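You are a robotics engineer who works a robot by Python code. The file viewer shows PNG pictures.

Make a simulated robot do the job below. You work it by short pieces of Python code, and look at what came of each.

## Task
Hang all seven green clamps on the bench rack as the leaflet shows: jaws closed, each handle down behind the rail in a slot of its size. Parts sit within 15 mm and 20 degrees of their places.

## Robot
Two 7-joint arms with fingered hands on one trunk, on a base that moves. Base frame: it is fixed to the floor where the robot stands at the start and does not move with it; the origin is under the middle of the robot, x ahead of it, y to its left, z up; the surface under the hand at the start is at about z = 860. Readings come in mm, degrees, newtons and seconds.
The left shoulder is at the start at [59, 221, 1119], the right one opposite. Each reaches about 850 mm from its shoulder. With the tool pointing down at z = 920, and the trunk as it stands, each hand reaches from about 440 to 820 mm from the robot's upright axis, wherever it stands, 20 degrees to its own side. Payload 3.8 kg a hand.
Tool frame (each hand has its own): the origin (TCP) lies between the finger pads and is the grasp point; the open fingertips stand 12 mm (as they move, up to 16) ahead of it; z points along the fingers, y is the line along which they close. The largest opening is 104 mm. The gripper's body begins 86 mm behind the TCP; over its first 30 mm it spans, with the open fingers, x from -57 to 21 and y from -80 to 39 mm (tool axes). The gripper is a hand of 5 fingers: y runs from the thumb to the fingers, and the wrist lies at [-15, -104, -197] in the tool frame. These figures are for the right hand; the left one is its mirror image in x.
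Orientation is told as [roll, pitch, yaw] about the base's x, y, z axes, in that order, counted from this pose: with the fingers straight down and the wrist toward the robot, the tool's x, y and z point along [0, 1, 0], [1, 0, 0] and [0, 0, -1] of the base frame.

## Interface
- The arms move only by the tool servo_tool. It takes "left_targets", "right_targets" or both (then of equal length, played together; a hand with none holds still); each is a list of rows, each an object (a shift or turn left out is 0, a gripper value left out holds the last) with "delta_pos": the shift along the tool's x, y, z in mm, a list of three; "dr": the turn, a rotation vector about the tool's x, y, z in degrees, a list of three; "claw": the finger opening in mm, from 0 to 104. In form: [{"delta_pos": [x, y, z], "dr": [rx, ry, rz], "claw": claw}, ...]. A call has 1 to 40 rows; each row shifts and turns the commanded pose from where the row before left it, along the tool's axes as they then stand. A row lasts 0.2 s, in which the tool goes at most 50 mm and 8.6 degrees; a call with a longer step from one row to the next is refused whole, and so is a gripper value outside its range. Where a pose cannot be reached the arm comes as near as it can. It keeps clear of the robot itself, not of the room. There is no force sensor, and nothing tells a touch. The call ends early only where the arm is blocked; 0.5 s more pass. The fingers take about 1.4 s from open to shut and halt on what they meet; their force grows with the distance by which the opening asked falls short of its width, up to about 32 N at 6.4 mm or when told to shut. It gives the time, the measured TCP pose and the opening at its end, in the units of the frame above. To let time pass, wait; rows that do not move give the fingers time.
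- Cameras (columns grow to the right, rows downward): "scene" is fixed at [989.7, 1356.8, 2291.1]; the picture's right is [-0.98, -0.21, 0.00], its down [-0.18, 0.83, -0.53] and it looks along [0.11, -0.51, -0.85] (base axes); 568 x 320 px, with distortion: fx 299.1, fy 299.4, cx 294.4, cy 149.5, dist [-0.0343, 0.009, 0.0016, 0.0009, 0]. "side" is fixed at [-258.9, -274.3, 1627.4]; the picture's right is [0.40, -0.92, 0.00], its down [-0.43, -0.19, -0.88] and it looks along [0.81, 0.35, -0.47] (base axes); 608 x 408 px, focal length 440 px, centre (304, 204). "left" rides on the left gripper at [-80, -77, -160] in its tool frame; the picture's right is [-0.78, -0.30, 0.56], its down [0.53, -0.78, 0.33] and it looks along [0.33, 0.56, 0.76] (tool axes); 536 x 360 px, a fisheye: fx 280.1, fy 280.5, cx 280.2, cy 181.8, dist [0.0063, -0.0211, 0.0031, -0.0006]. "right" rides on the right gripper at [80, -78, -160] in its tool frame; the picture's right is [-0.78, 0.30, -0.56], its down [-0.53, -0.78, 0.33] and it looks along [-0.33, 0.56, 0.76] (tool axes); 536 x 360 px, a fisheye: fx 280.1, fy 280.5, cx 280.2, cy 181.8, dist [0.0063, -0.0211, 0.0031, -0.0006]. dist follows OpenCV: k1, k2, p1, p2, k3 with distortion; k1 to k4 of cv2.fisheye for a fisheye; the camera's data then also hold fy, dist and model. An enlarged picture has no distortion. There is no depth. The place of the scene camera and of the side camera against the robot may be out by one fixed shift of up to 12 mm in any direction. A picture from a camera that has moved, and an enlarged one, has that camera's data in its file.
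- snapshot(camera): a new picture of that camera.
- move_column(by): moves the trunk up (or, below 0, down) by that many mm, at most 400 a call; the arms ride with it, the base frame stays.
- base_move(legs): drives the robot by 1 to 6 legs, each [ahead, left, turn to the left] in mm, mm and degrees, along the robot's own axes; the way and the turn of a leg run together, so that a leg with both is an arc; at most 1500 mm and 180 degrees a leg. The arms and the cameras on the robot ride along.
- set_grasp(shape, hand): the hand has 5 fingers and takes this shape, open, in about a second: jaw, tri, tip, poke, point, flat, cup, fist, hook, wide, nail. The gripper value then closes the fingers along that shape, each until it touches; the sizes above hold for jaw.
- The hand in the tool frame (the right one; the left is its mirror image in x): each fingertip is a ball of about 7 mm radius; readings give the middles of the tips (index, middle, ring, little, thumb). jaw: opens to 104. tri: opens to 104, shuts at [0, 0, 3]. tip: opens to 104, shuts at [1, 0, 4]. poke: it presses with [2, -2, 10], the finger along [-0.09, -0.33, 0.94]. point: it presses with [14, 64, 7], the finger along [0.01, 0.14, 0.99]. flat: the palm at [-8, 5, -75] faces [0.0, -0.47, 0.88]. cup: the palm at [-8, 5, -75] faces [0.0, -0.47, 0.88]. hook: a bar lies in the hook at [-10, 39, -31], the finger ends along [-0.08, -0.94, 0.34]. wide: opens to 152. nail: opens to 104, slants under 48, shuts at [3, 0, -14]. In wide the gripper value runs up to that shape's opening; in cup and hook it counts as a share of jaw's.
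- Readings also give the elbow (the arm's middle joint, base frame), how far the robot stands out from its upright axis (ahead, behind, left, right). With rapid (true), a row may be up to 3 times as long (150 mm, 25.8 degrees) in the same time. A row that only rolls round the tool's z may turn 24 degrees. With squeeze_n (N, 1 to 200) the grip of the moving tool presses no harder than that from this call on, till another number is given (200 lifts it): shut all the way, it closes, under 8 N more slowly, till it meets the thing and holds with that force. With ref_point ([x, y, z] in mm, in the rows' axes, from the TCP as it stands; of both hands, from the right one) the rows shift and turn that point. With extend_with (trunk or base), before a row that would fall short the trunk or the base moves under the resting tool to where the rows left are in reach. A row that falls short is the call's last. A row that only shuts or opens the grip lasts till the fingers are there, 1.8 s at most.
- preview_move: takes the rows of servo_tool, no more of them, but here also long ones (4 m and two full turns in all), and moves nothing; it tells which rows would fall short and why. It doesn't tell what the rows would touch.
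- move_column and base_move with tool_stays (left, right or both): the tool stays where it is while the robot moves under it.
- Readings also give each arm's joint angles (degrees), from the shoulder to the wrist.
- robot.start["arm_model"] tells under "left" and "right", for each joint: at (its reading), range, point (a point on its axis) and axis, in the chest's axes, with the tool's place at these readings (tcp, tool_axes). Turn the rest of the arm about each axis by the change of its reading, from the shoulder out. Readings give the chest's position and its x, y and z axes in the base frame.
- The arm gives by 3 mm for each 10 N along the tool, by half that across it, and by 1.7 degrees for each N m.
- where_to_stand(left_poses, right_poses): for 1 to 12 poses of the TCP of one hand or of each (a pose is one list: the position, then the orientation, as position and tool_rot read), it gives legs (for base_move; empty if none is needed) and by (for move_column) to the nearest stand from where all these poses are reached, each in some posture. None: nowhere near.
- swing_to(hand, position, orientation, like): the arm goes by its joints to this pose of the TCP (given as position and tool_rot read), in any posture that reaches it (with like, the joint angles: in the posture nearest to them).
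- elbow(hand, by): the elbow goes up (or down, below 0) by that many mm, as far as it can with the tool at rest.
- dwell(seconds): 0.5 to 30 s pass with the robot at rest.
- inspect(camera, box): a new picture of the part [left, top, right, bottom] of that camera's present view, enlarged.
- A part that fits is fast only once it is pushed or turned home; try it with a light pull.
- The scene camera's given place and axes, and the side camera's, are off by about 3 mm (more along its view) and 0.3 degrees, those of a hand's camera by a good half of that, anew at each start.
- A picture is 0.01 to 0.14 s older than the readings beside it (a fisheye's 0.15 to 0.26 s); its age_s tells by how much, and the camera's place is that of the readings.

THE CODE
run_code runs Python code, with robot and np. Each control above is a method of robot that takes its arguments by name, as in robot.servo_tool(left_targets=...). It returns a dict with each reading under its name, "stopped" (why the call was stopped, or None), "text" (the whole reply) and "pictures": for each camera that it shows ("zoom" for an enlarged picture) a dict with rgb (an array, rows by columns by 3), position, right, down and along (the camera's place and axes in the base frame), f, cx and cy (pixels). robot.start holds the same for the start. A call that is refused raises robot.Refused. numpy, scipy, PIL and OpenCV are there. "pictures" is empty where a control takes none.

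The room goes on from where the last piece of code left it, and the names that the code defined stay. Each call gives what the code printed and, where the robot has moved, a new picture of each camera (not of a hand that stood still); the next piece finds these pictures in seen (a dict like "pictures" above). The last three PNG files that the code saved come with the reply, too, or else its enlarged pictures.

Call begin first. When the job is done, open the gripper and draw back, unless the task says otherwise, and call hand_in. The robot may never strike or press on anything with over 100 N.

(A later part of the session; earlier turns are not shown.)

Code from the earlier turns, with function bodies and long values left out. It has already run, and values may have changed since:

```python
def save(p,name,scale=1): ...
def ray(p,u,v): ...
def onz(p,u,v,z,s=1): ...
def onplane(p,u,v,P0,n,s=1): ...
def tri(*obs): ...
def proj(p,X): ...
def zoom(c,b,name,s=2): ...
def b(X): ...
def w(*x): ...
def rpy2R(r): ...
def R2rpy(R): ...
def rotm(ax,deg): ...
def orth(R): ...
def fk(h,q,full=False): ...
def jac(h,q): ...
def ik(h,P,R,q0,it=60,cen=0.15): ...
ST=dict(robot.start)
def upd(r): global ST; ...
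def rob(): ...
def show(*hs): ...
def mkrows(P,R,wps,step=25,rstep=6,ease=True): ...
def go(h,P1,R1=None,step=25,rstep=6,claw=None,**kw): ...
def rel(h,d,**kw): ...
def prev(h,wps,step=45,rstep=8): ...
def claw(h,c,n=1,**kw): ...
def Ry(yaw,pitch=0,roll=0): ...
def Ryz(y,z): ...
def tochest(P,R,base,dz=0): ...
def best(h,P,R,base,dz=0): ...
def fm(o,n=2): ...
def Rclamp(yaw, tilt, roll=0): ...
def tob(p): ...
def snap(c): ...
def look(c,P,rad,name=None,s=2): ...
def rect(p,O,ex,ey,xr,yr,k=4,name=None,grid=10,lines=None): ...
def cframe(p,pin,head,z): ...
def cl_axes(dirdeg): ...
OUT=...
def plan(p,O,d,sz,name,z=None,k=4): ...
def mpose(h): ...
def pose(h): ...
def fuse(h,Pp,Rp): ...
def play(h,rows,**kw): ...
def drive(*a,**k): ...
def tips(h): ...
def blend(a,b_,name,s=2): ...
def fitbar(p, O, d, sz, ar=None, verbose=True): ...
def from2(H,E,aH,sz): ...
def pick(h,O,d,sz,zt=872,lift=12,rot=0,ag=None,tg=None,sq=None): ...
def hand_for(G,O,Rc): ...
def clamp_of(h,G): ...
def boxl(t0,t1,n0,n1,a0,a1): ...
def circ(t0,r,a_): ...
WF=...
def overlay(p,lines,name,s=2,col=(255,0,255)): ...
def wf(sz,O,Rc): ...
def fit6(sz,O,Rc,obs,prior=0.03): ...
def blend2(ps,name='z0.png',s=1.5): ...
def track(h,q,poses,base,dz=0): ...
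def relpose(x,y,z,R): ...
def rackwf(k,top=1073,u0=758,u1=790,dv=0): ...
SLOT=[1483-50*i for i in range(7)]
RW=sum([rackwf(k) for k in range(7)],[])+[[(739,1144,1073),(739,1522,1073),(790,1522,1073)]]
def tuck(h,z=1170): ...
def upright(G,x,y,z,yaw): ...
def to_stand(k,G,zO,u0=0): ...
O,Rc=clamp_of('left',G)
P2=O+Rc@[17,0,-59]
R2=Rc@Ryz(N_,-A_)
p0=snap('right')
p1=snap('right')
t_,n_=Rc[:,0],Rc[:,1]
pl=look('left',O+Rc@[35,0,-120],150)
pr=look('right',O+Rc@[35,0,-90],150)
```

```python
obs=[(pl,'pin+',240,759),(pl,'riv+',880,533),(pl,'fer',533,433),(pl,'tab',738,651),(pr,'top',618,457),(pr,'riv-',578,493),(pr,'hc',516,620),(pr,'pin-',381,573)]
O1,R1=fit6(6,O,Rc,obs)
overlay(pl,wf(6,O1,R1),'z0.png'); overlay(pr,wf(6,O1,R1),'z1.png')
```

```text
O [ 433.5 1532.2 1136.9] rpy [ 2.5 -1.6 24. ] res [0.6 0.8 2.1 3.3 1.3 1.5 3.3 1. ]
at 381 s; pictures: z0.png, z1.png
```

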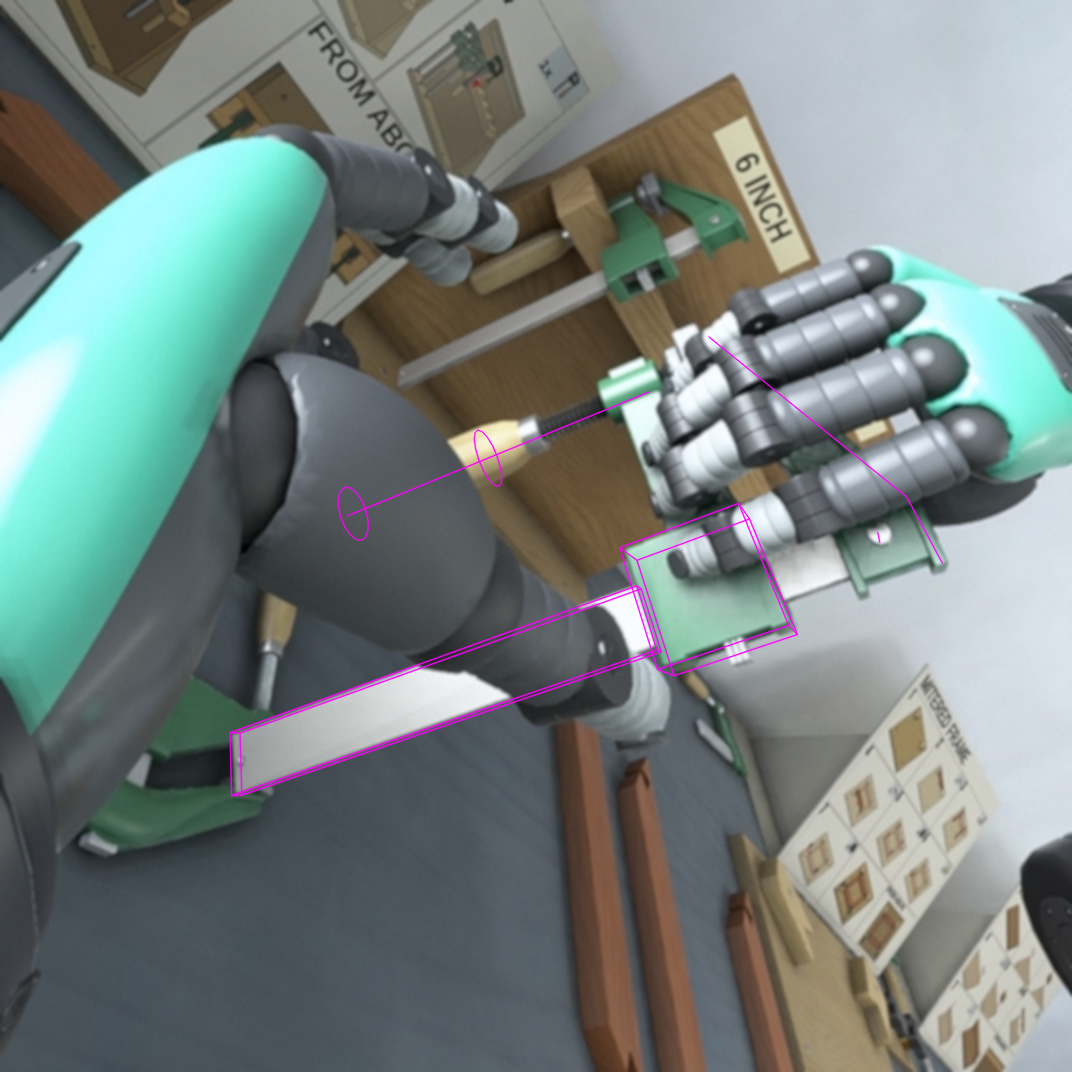

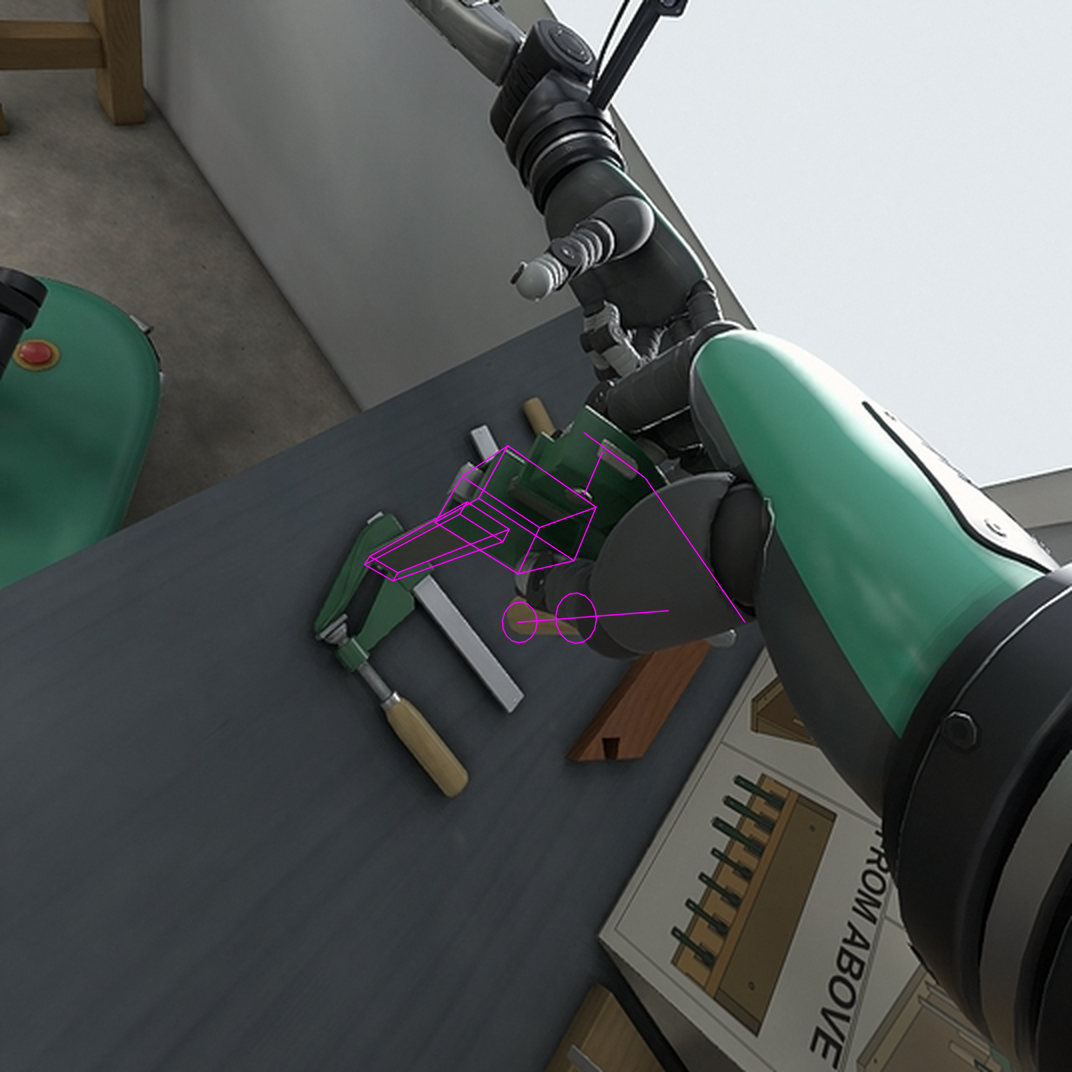

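```python
P,R=pose('right'); G2=(R.T@(O1-P),R.T@R1); print(G2)
k=1
Pf,Rf=hand_for(G2,[774-71,SLOT[k],1145],np.eye(3)); print(Pf,R2rpy(Rf))
print(prev('right',[(P+[20,-30,130],R),(Pf+[-60,0,135],Rf),(Pf+[0,0,122],Rf),(Pf,Rf)]))
go('right',P+[20,-30,130],R,step=15)
go('right',Pf+[-60,0,135],Rf,step=15,rstep=3)
upd(robot.dwell(seconds=0.6)); print(tips('right'))
Oc,Rcc=clamp_of('right',G2)
pl=look('left',Oc+Rcc@[35,0,-130],190); pr=look('right',Oc+Rcc@[35,0,-120],130)
overlay(pl,wf(6,Oc,Rcc)+RW,'z0.png'); overlay(pr,wf(6,Oc,Rcc)+RW,'z1.png')
```

```text
(array([ 18.3,  -2.7, -55.9]), array([[-1. , -0.1,  0. ],
       [-0.1,  1. , -0. ],
       [-0. , -0. , -1. ]]))
[ 719.2 1434.4 1088.4] [ 2.   2.4 93.9]
every row is in reach
right fingertips at the last pose, as now bent (base frame): [[1385.0, 825.0, 1085.0], [1400.0, 813.0, 1085.0], [1414.0, 804.0, 1088.0], [1428.0, 797.0, 1101.0], [1379.0, 795.0, 1086.0]]
gap 7.5 idx [4.0, 13.9, 4.9] mid [-11.3, 10.4, 4.1] th [-0.3, -14.9, 3.0]
at 387 s; pictures: scene, right, side, z0.png, z1.png
```

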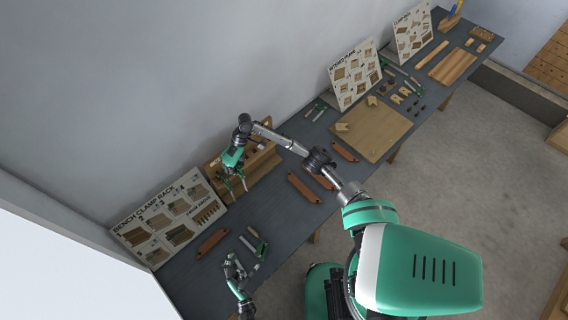

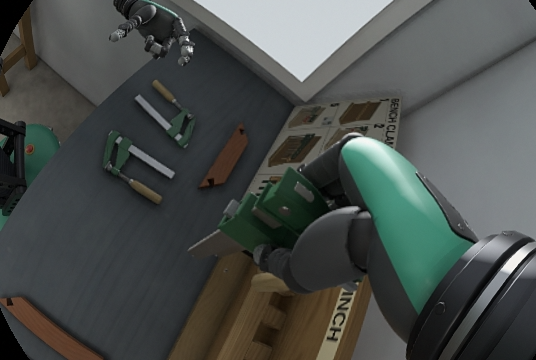

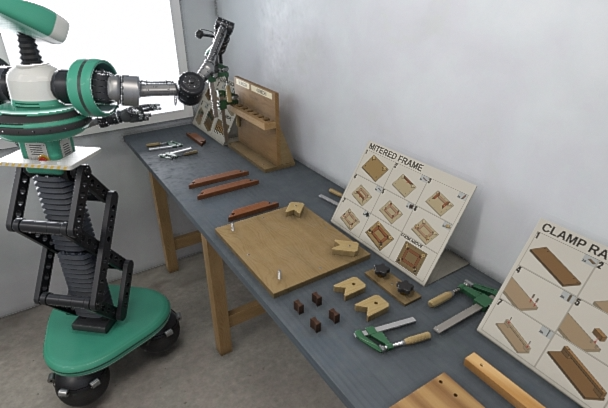

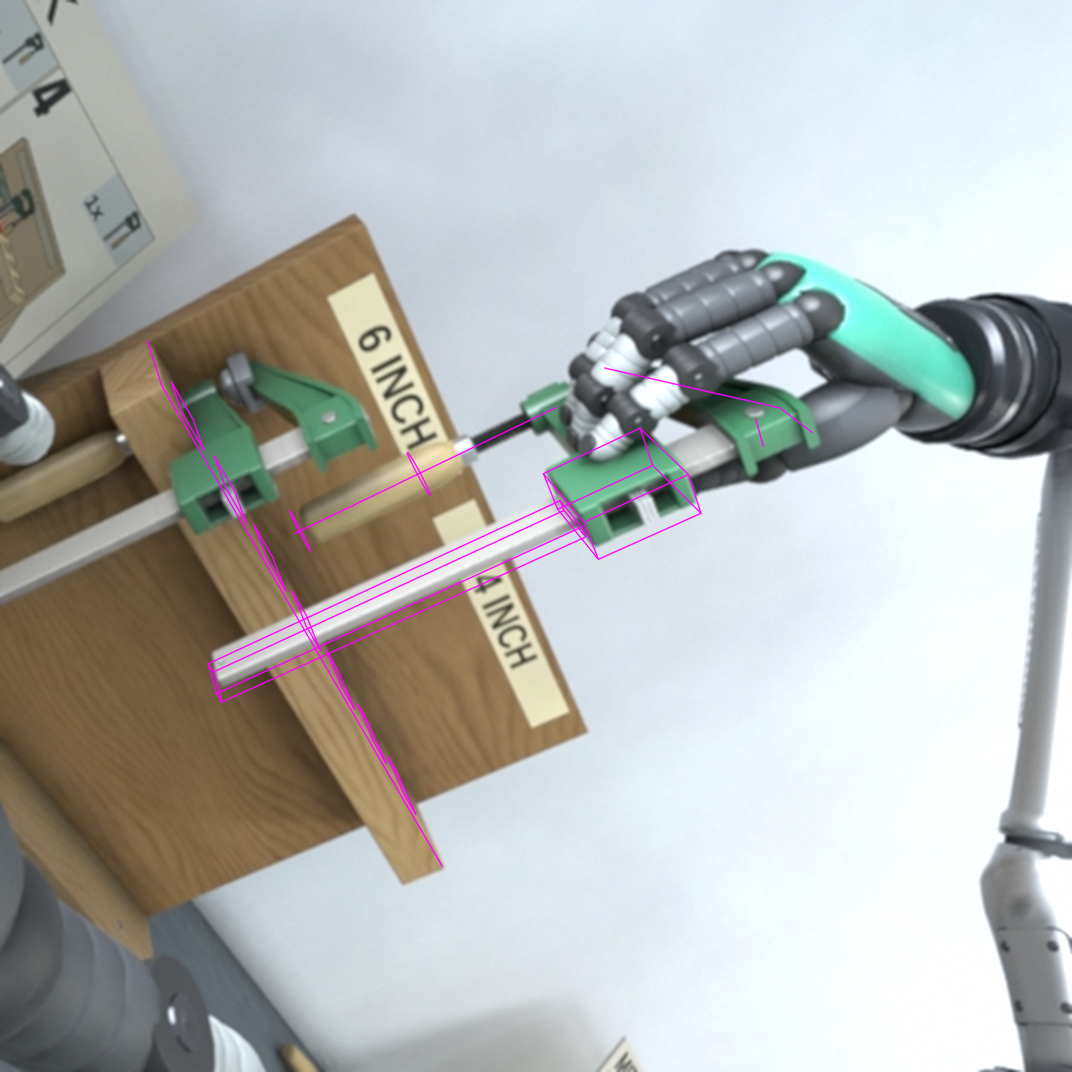

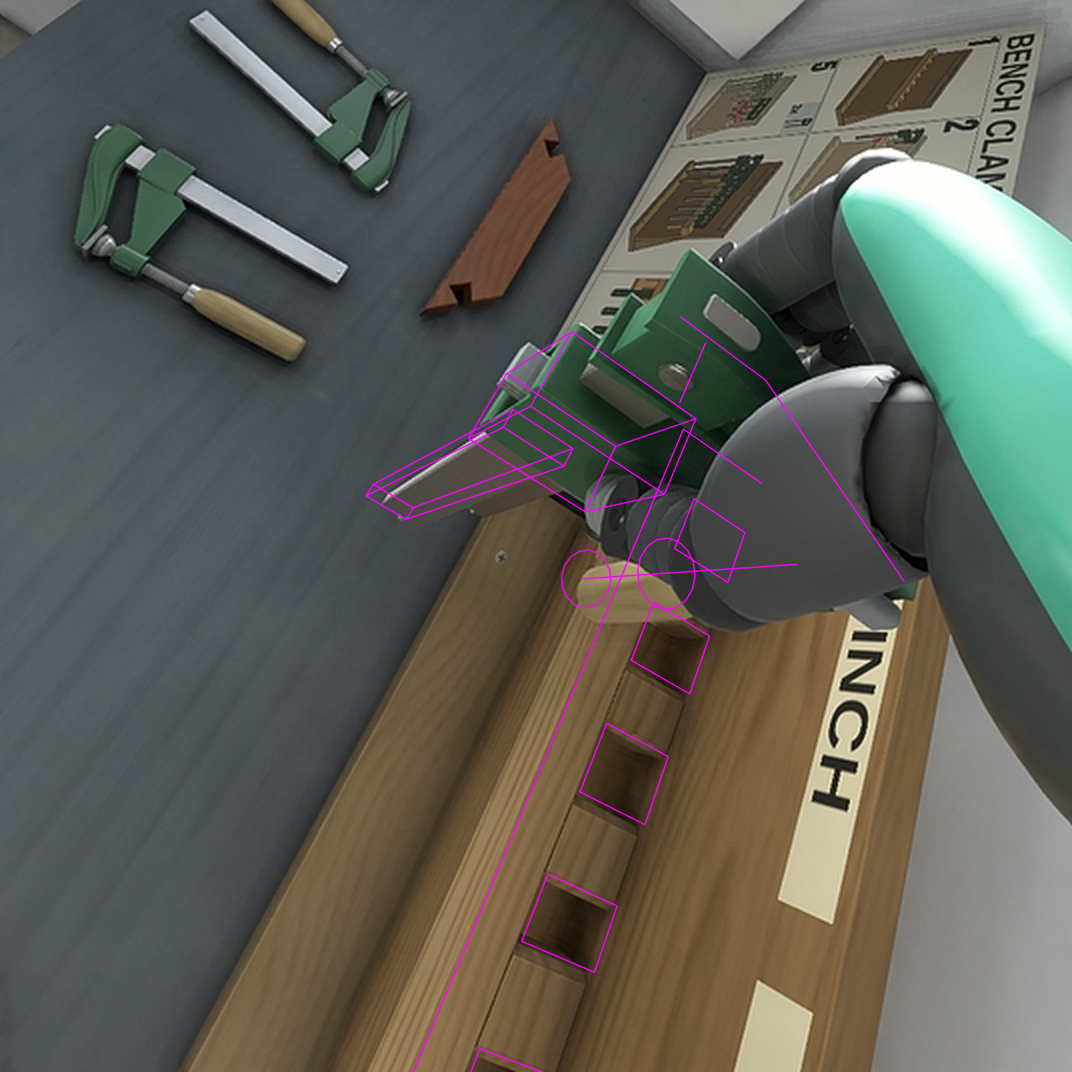

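```python
obs=[(pl,'pin+',220,662),(pl,'riv+',756,413),(pl,'fer',466,452),(pl,'tab',648,510),(pl,'hc',316,526),(pr,'top',731,322),(pr,'riv-',674,378),(pr,'hc',602,598),(pr,'tab',520,366)]
O1,R1=fit6(6,Oc,Rcc,obs); print(Oc)
overlay(pl,wf(6,O1,R1)+RW,'z0.png'); overlay(pr,wf(6,O1,R1)+RW,'z1.png')
```

```text
O [ 640.3 1438.  1281.2] rpy [-1.4 -3.  -3.9] res [0.4 0.5 0.6 1.  0.6 0.6 1.  0.4 1.1]
[ 642.8 1433.6 1280.8]
at 387 s; pictures: z0.png, z1.png
```

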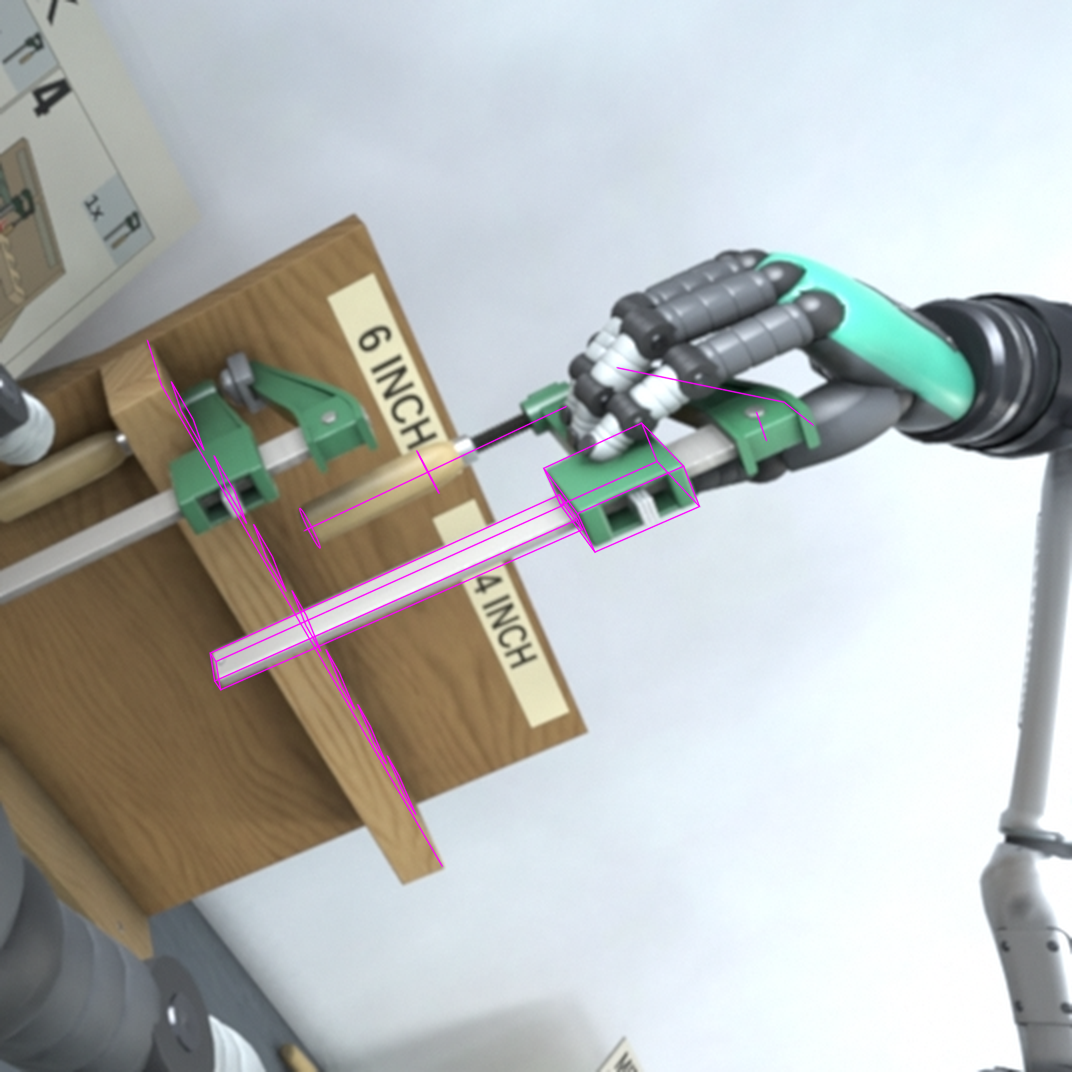

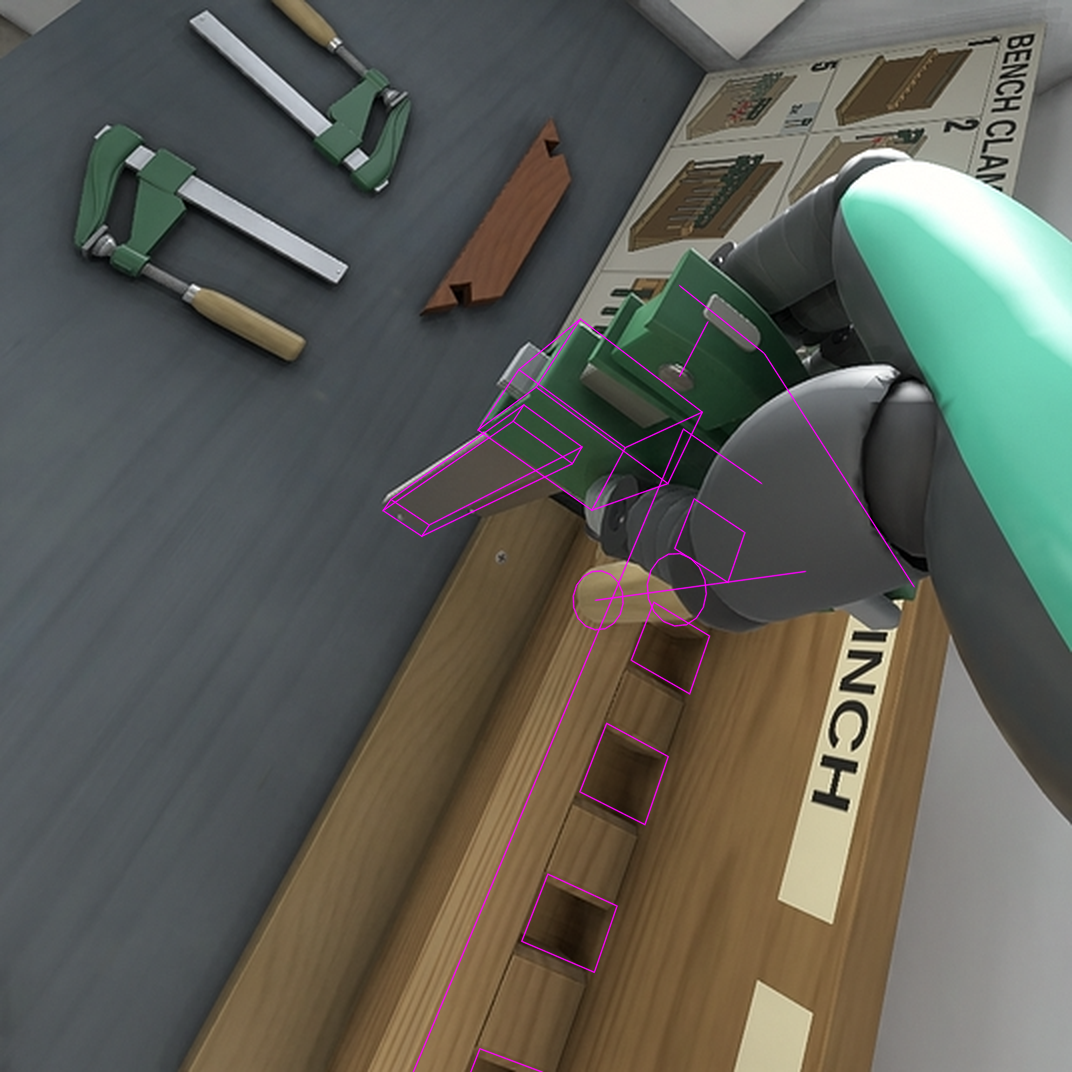

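```python
pr_s=pr
P,R=pose('right'); G2=(R.T@(O1-P),R.T@R1)
Pf,Rf=hand_for(G2,[774-71,SLOT[k]-0.3,1145],np.eye(3)); print(Pf,R2rpy(Rf))
go('right',Pf+[-20,0,130],Rf,step=10,rstep=2); go('right',Pf+[-1,0,122],Rf,step=6)
upd(robot.dwell(seconds=0.5)); print(tips('right'))
Oc,Rcc=clamp_of('right',G2); HE=Oc+Rcc@[71,0,-186]; print(HE)
pl=look('left',Oc+Rcc@[35,0,-130],160); pr=look('right',HE,70)
overlay(pl,wf(6,Oc,Rcc)+RW,'z0.png'); overlay(pr,wf(6,Oc,Rcc)+RW,'z1.png')
```

```text
[ 719.  1432.4 1087.1] [ 4.7  0.6 97.9]
gap 7.5 idx [4.0, 13.9, 4.9] mid [-11.3, 10.4, 4.1] th [-0.3, -14.9, 3.0]
[ 773.  1432.6 1081.3]
at 391 s; pictures: scene, right, side, z0.png, z1.png
```

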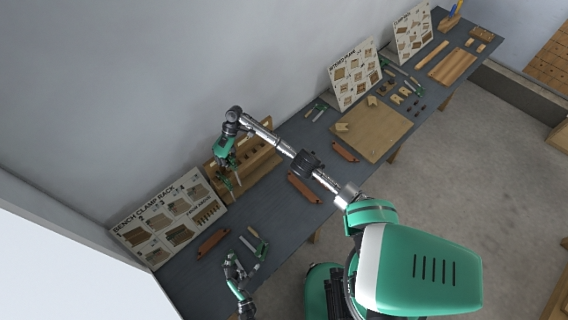

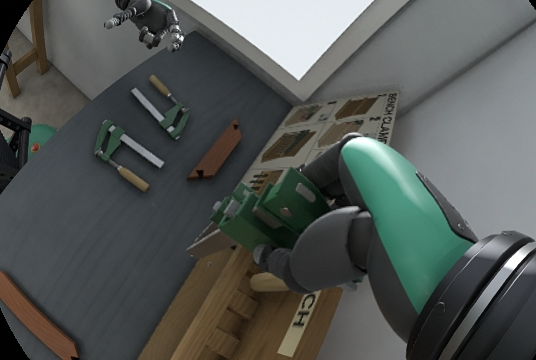

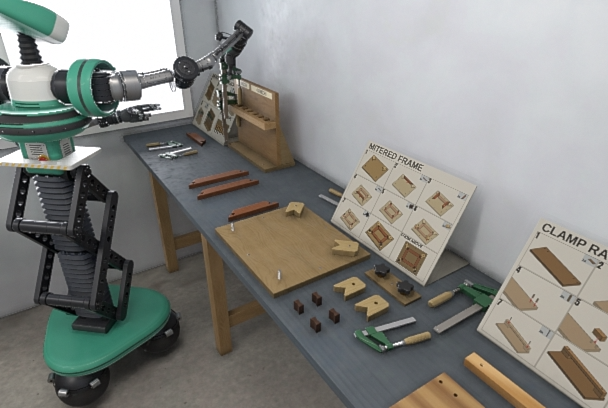

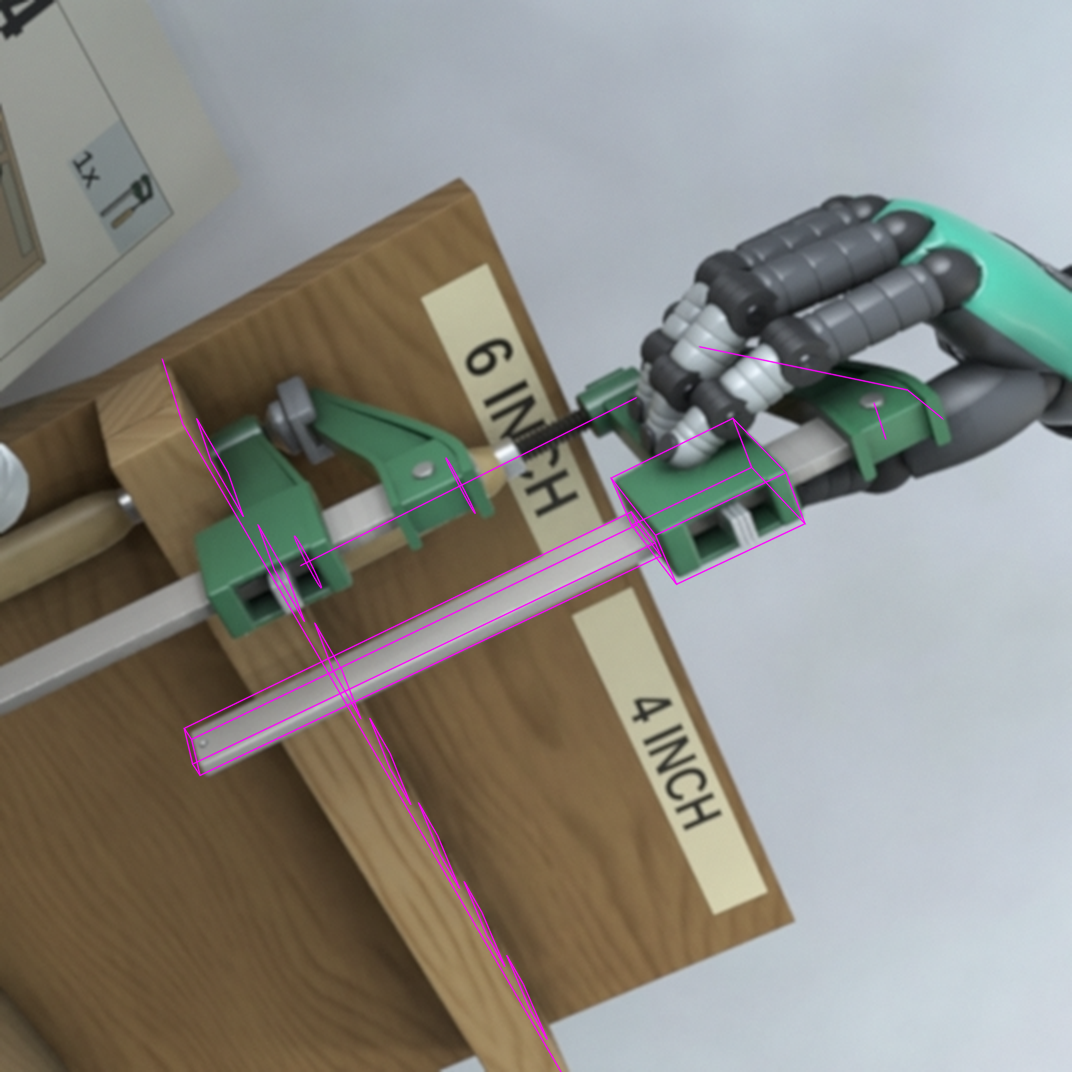

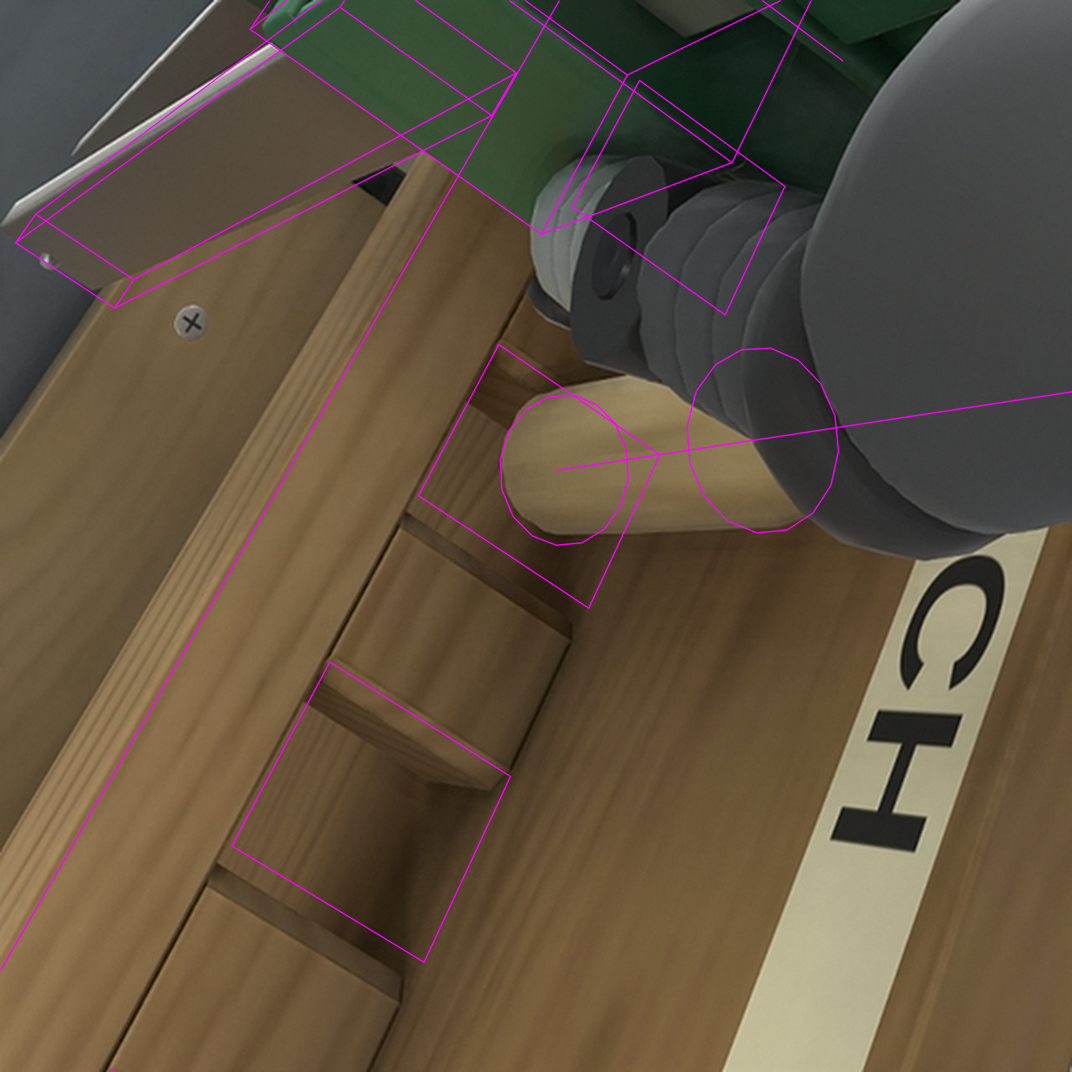

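```python
Pf=Pf+[0,-3.2,0]
go('right',Pf+[-1,0,122],Rf,step=3); pa=look('right',HE,70)
go('right',Pf+[-1,0,82],Rf,step=4); print(tips('right'),pose('right')[0]-Pf)
Oc,Rcc=clamp_of('right',G2)
pl=look('left',Oc+Rcc@[35,0,-130],160); pr=look('right',Oc+Rcc@[71,0,-146],70)
overlay(pl,wf(6,Oc,Rcc)+RW,'z0.png'); overlay(pr,wf(6,Oc,Rcc)+RW,'z1.png')
```

```text
gap 6.3 idx [8.9, 13.8, 4.9] mid [-11.3, 10.4, 4.1] th [0.1, -15.2, 3.0] [-0.7  0.2 82.4]
at 395 s; pictures: scene, right, side, z0.png, z1.png
```

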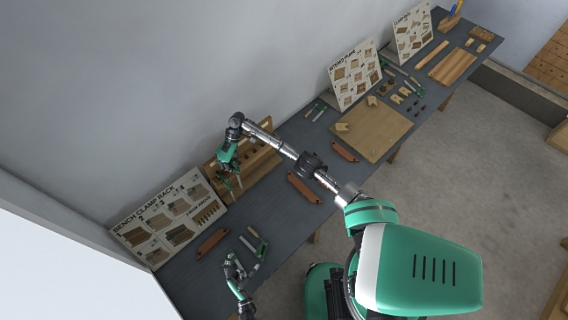

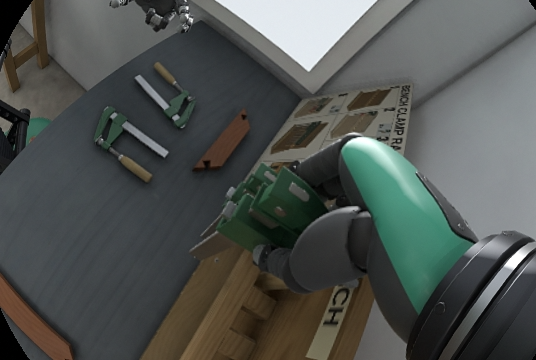

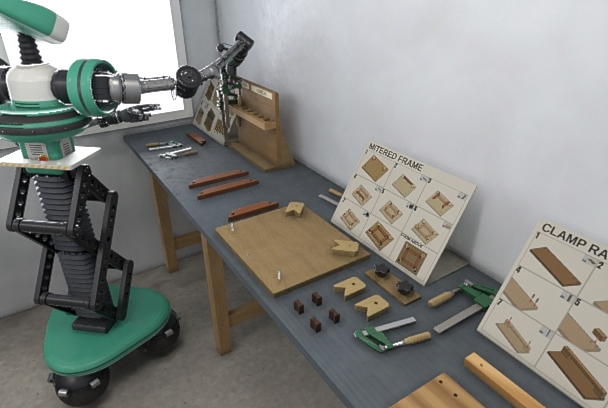

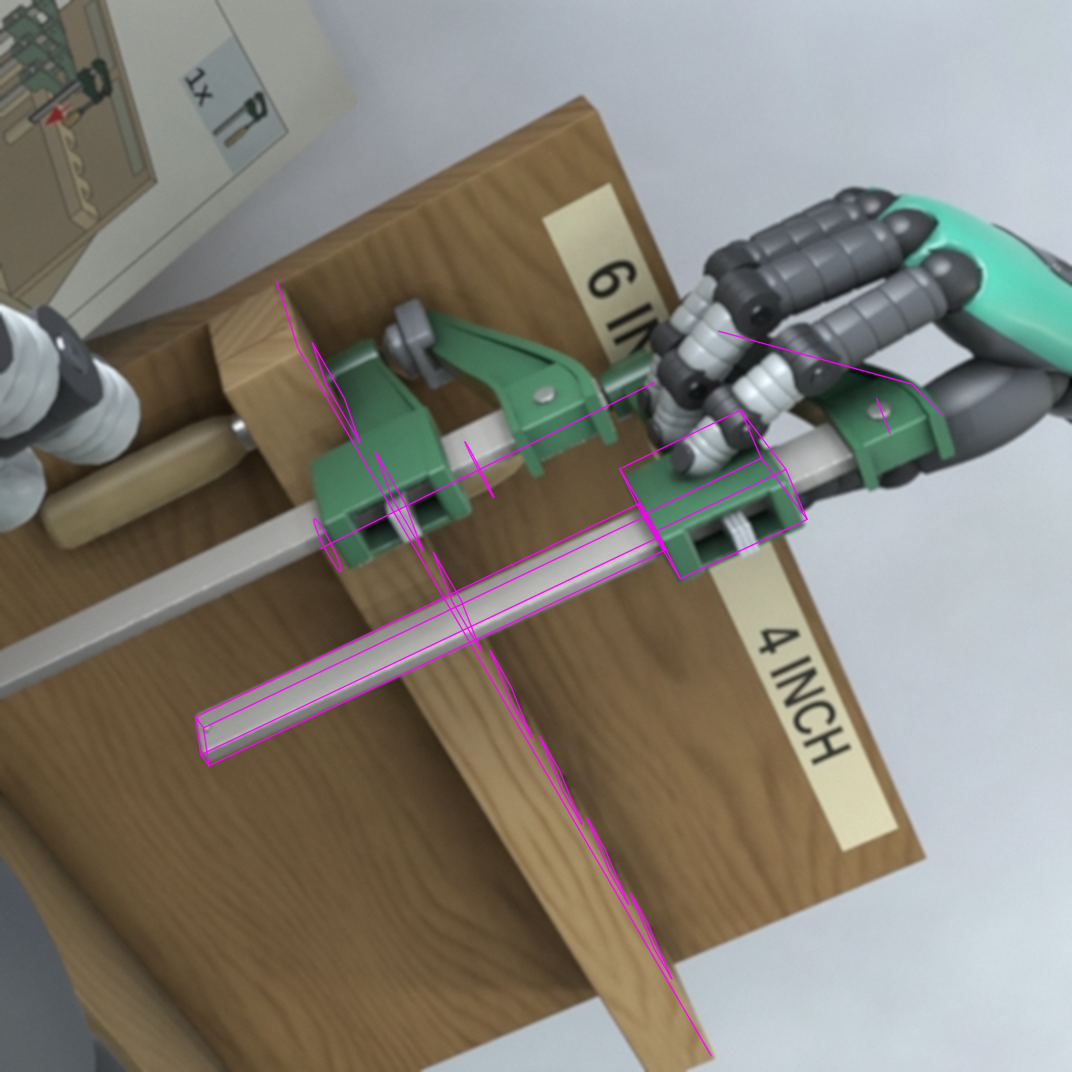

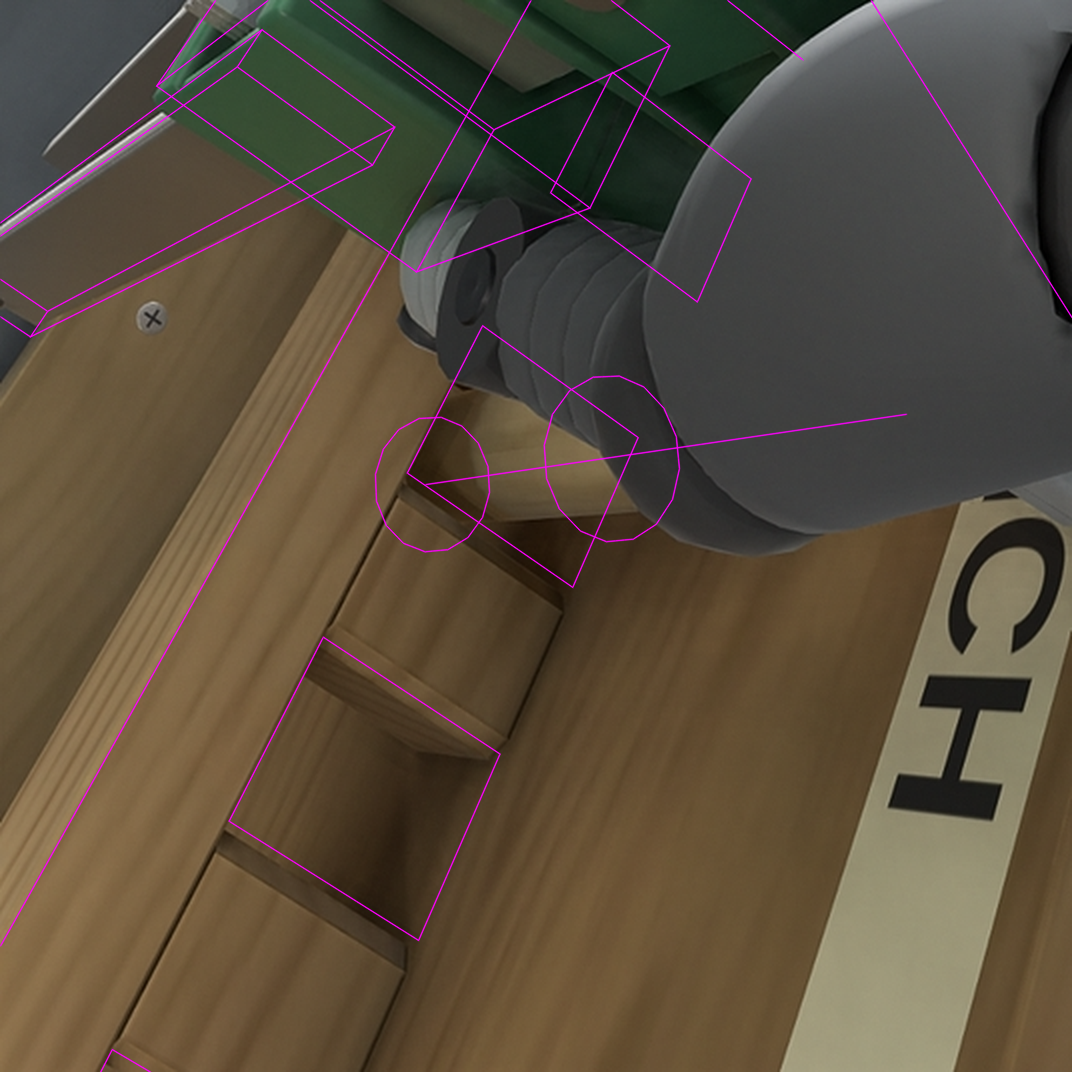

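```python
Pf=Pf+[0,1.0,0]
go('right',Pf+[-1,0,40],Rf,step=5); print(tips('right'),pose('right')[0]-Pf)
go('right',Pf+[-1,0,5],Rf,step=4); print(tips('right'),pose('right')[0]-Pf)
Oc,Rcc=clamp_of('right',G2)
pl=look('left',Oc+Rcc@[35,0,-100],160); pr=look('right',Oc+Rcc@[30,0,-60],90)
overlay(pl,wf(6,Oc,Rcc)+RW,'z0.png'); overlay(pr,wf(6,Oc,Rcc)+RW,'z1.png')
```

```text
gap 6.1 idx [7.1, 14.1, 5.4] mid [-12.6, 10.1, 4.0] th [0.1, -15.2, 3.0] [-1.4 -0.  40.6]
gap 6.5 idx [7.1, 14.1, 5.4] mid [-10.6, 10.1, 4.1] th [0.1, -15.2, 3.0] [-1.1 -0.   5.4]
at 400 s; pictures: scene, right, side, z0.png, z1.png
```

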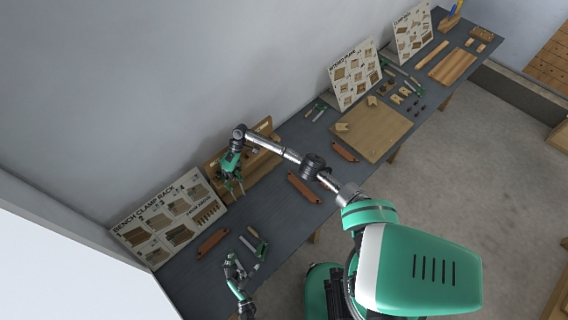

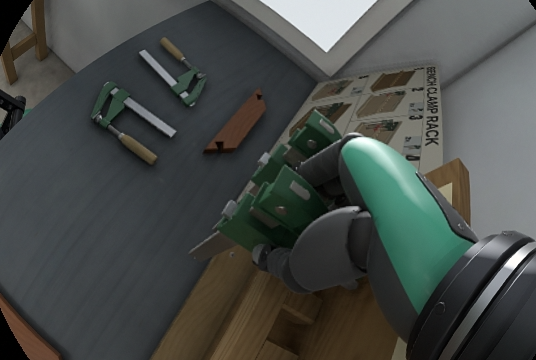

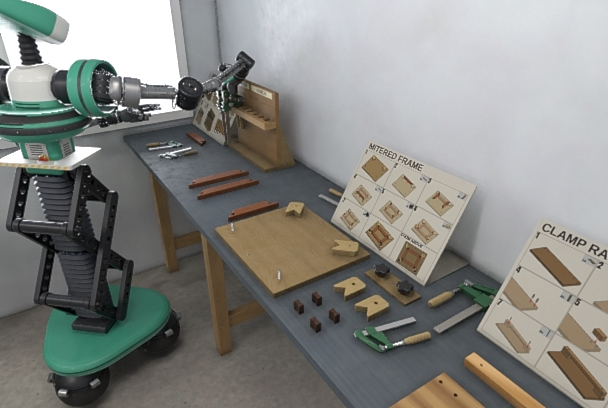

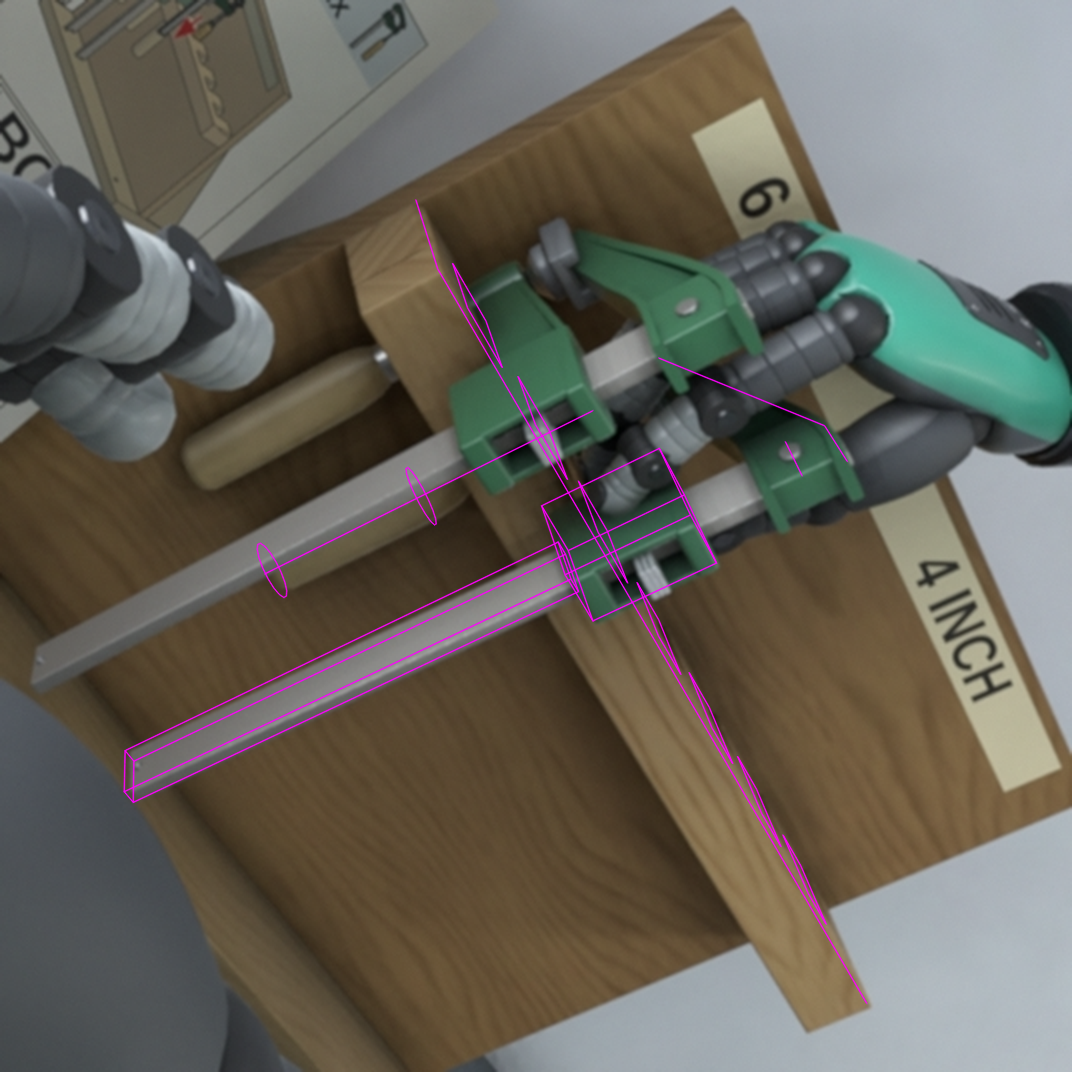

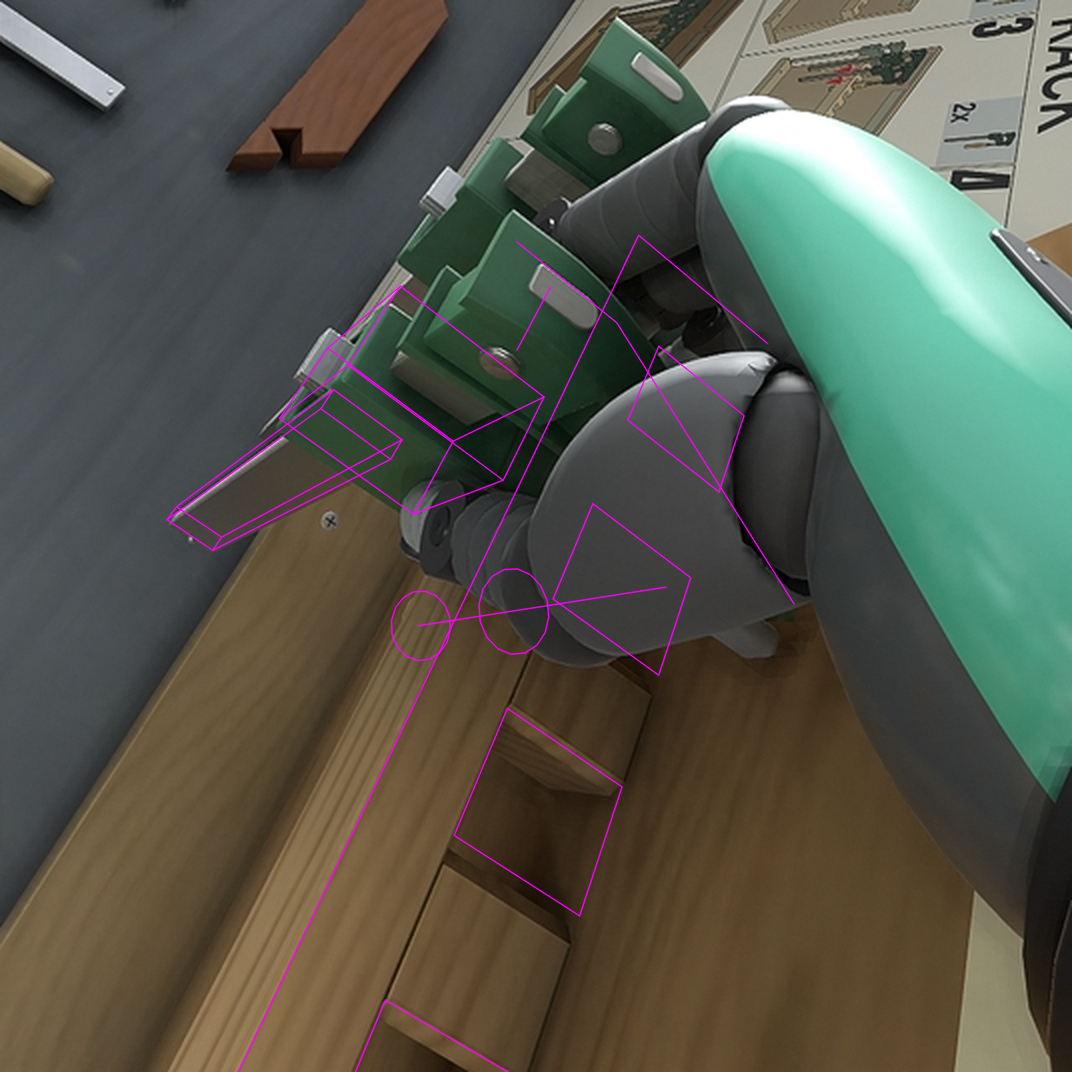

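```python
go('right',Pf+[-1,0,-3],Rf,step=2.5); print(tips('right'),pose('right')[0]-Pf)
Pv=Oc+Rcc@[35,0,-100]
p0=look('left',Pv,160)
for c in (14,19,24,27): claw('right',c,n=2); print(tips('right'))
p1=look('left',Pv,160)
rel('right',[-3,0,15],step=3); print(tips('right')); p2=look('left',Pv,160)
blend2([p0,p1,p2],'z0.png',1.3)
```

```text
gap 7.0 idx [4.9, 13.4, 5.0] mid [-10.6, 10.1, 4.1] th [0.1, -15.2, 3.0] [-1.3 -0.2 -2.4]
gap 17.0 idx [4.4, 17.0, 4.2] mid [-10.6, 13.5, 3.0] th [0.3, -19.8, 2.8]
gap 20.2 idx [6.8, 17.0, 4.4] mid [-10.8, 16.7, 2.9] th [-0.3, -18.2, 3.1]
gap 23.1 idx [7.2, 18.4, 4.2] mid [-10.5, 19.3, 3.7] th [0.1, -19.4, 2.9]
gap 26.5 idx [5.6, 21.5, 3.1] mid [-11.3, 21.1, 3.9] th [-0.5, -20.9, 3.0]
gap 27.4 idx [5.6, 21.5, 3.1] mid [-11.3, 21.1, 3.9] th [-0.5, -20.9, 3.0]
at 408 s; pictures: scene, right, side, z0.png
```

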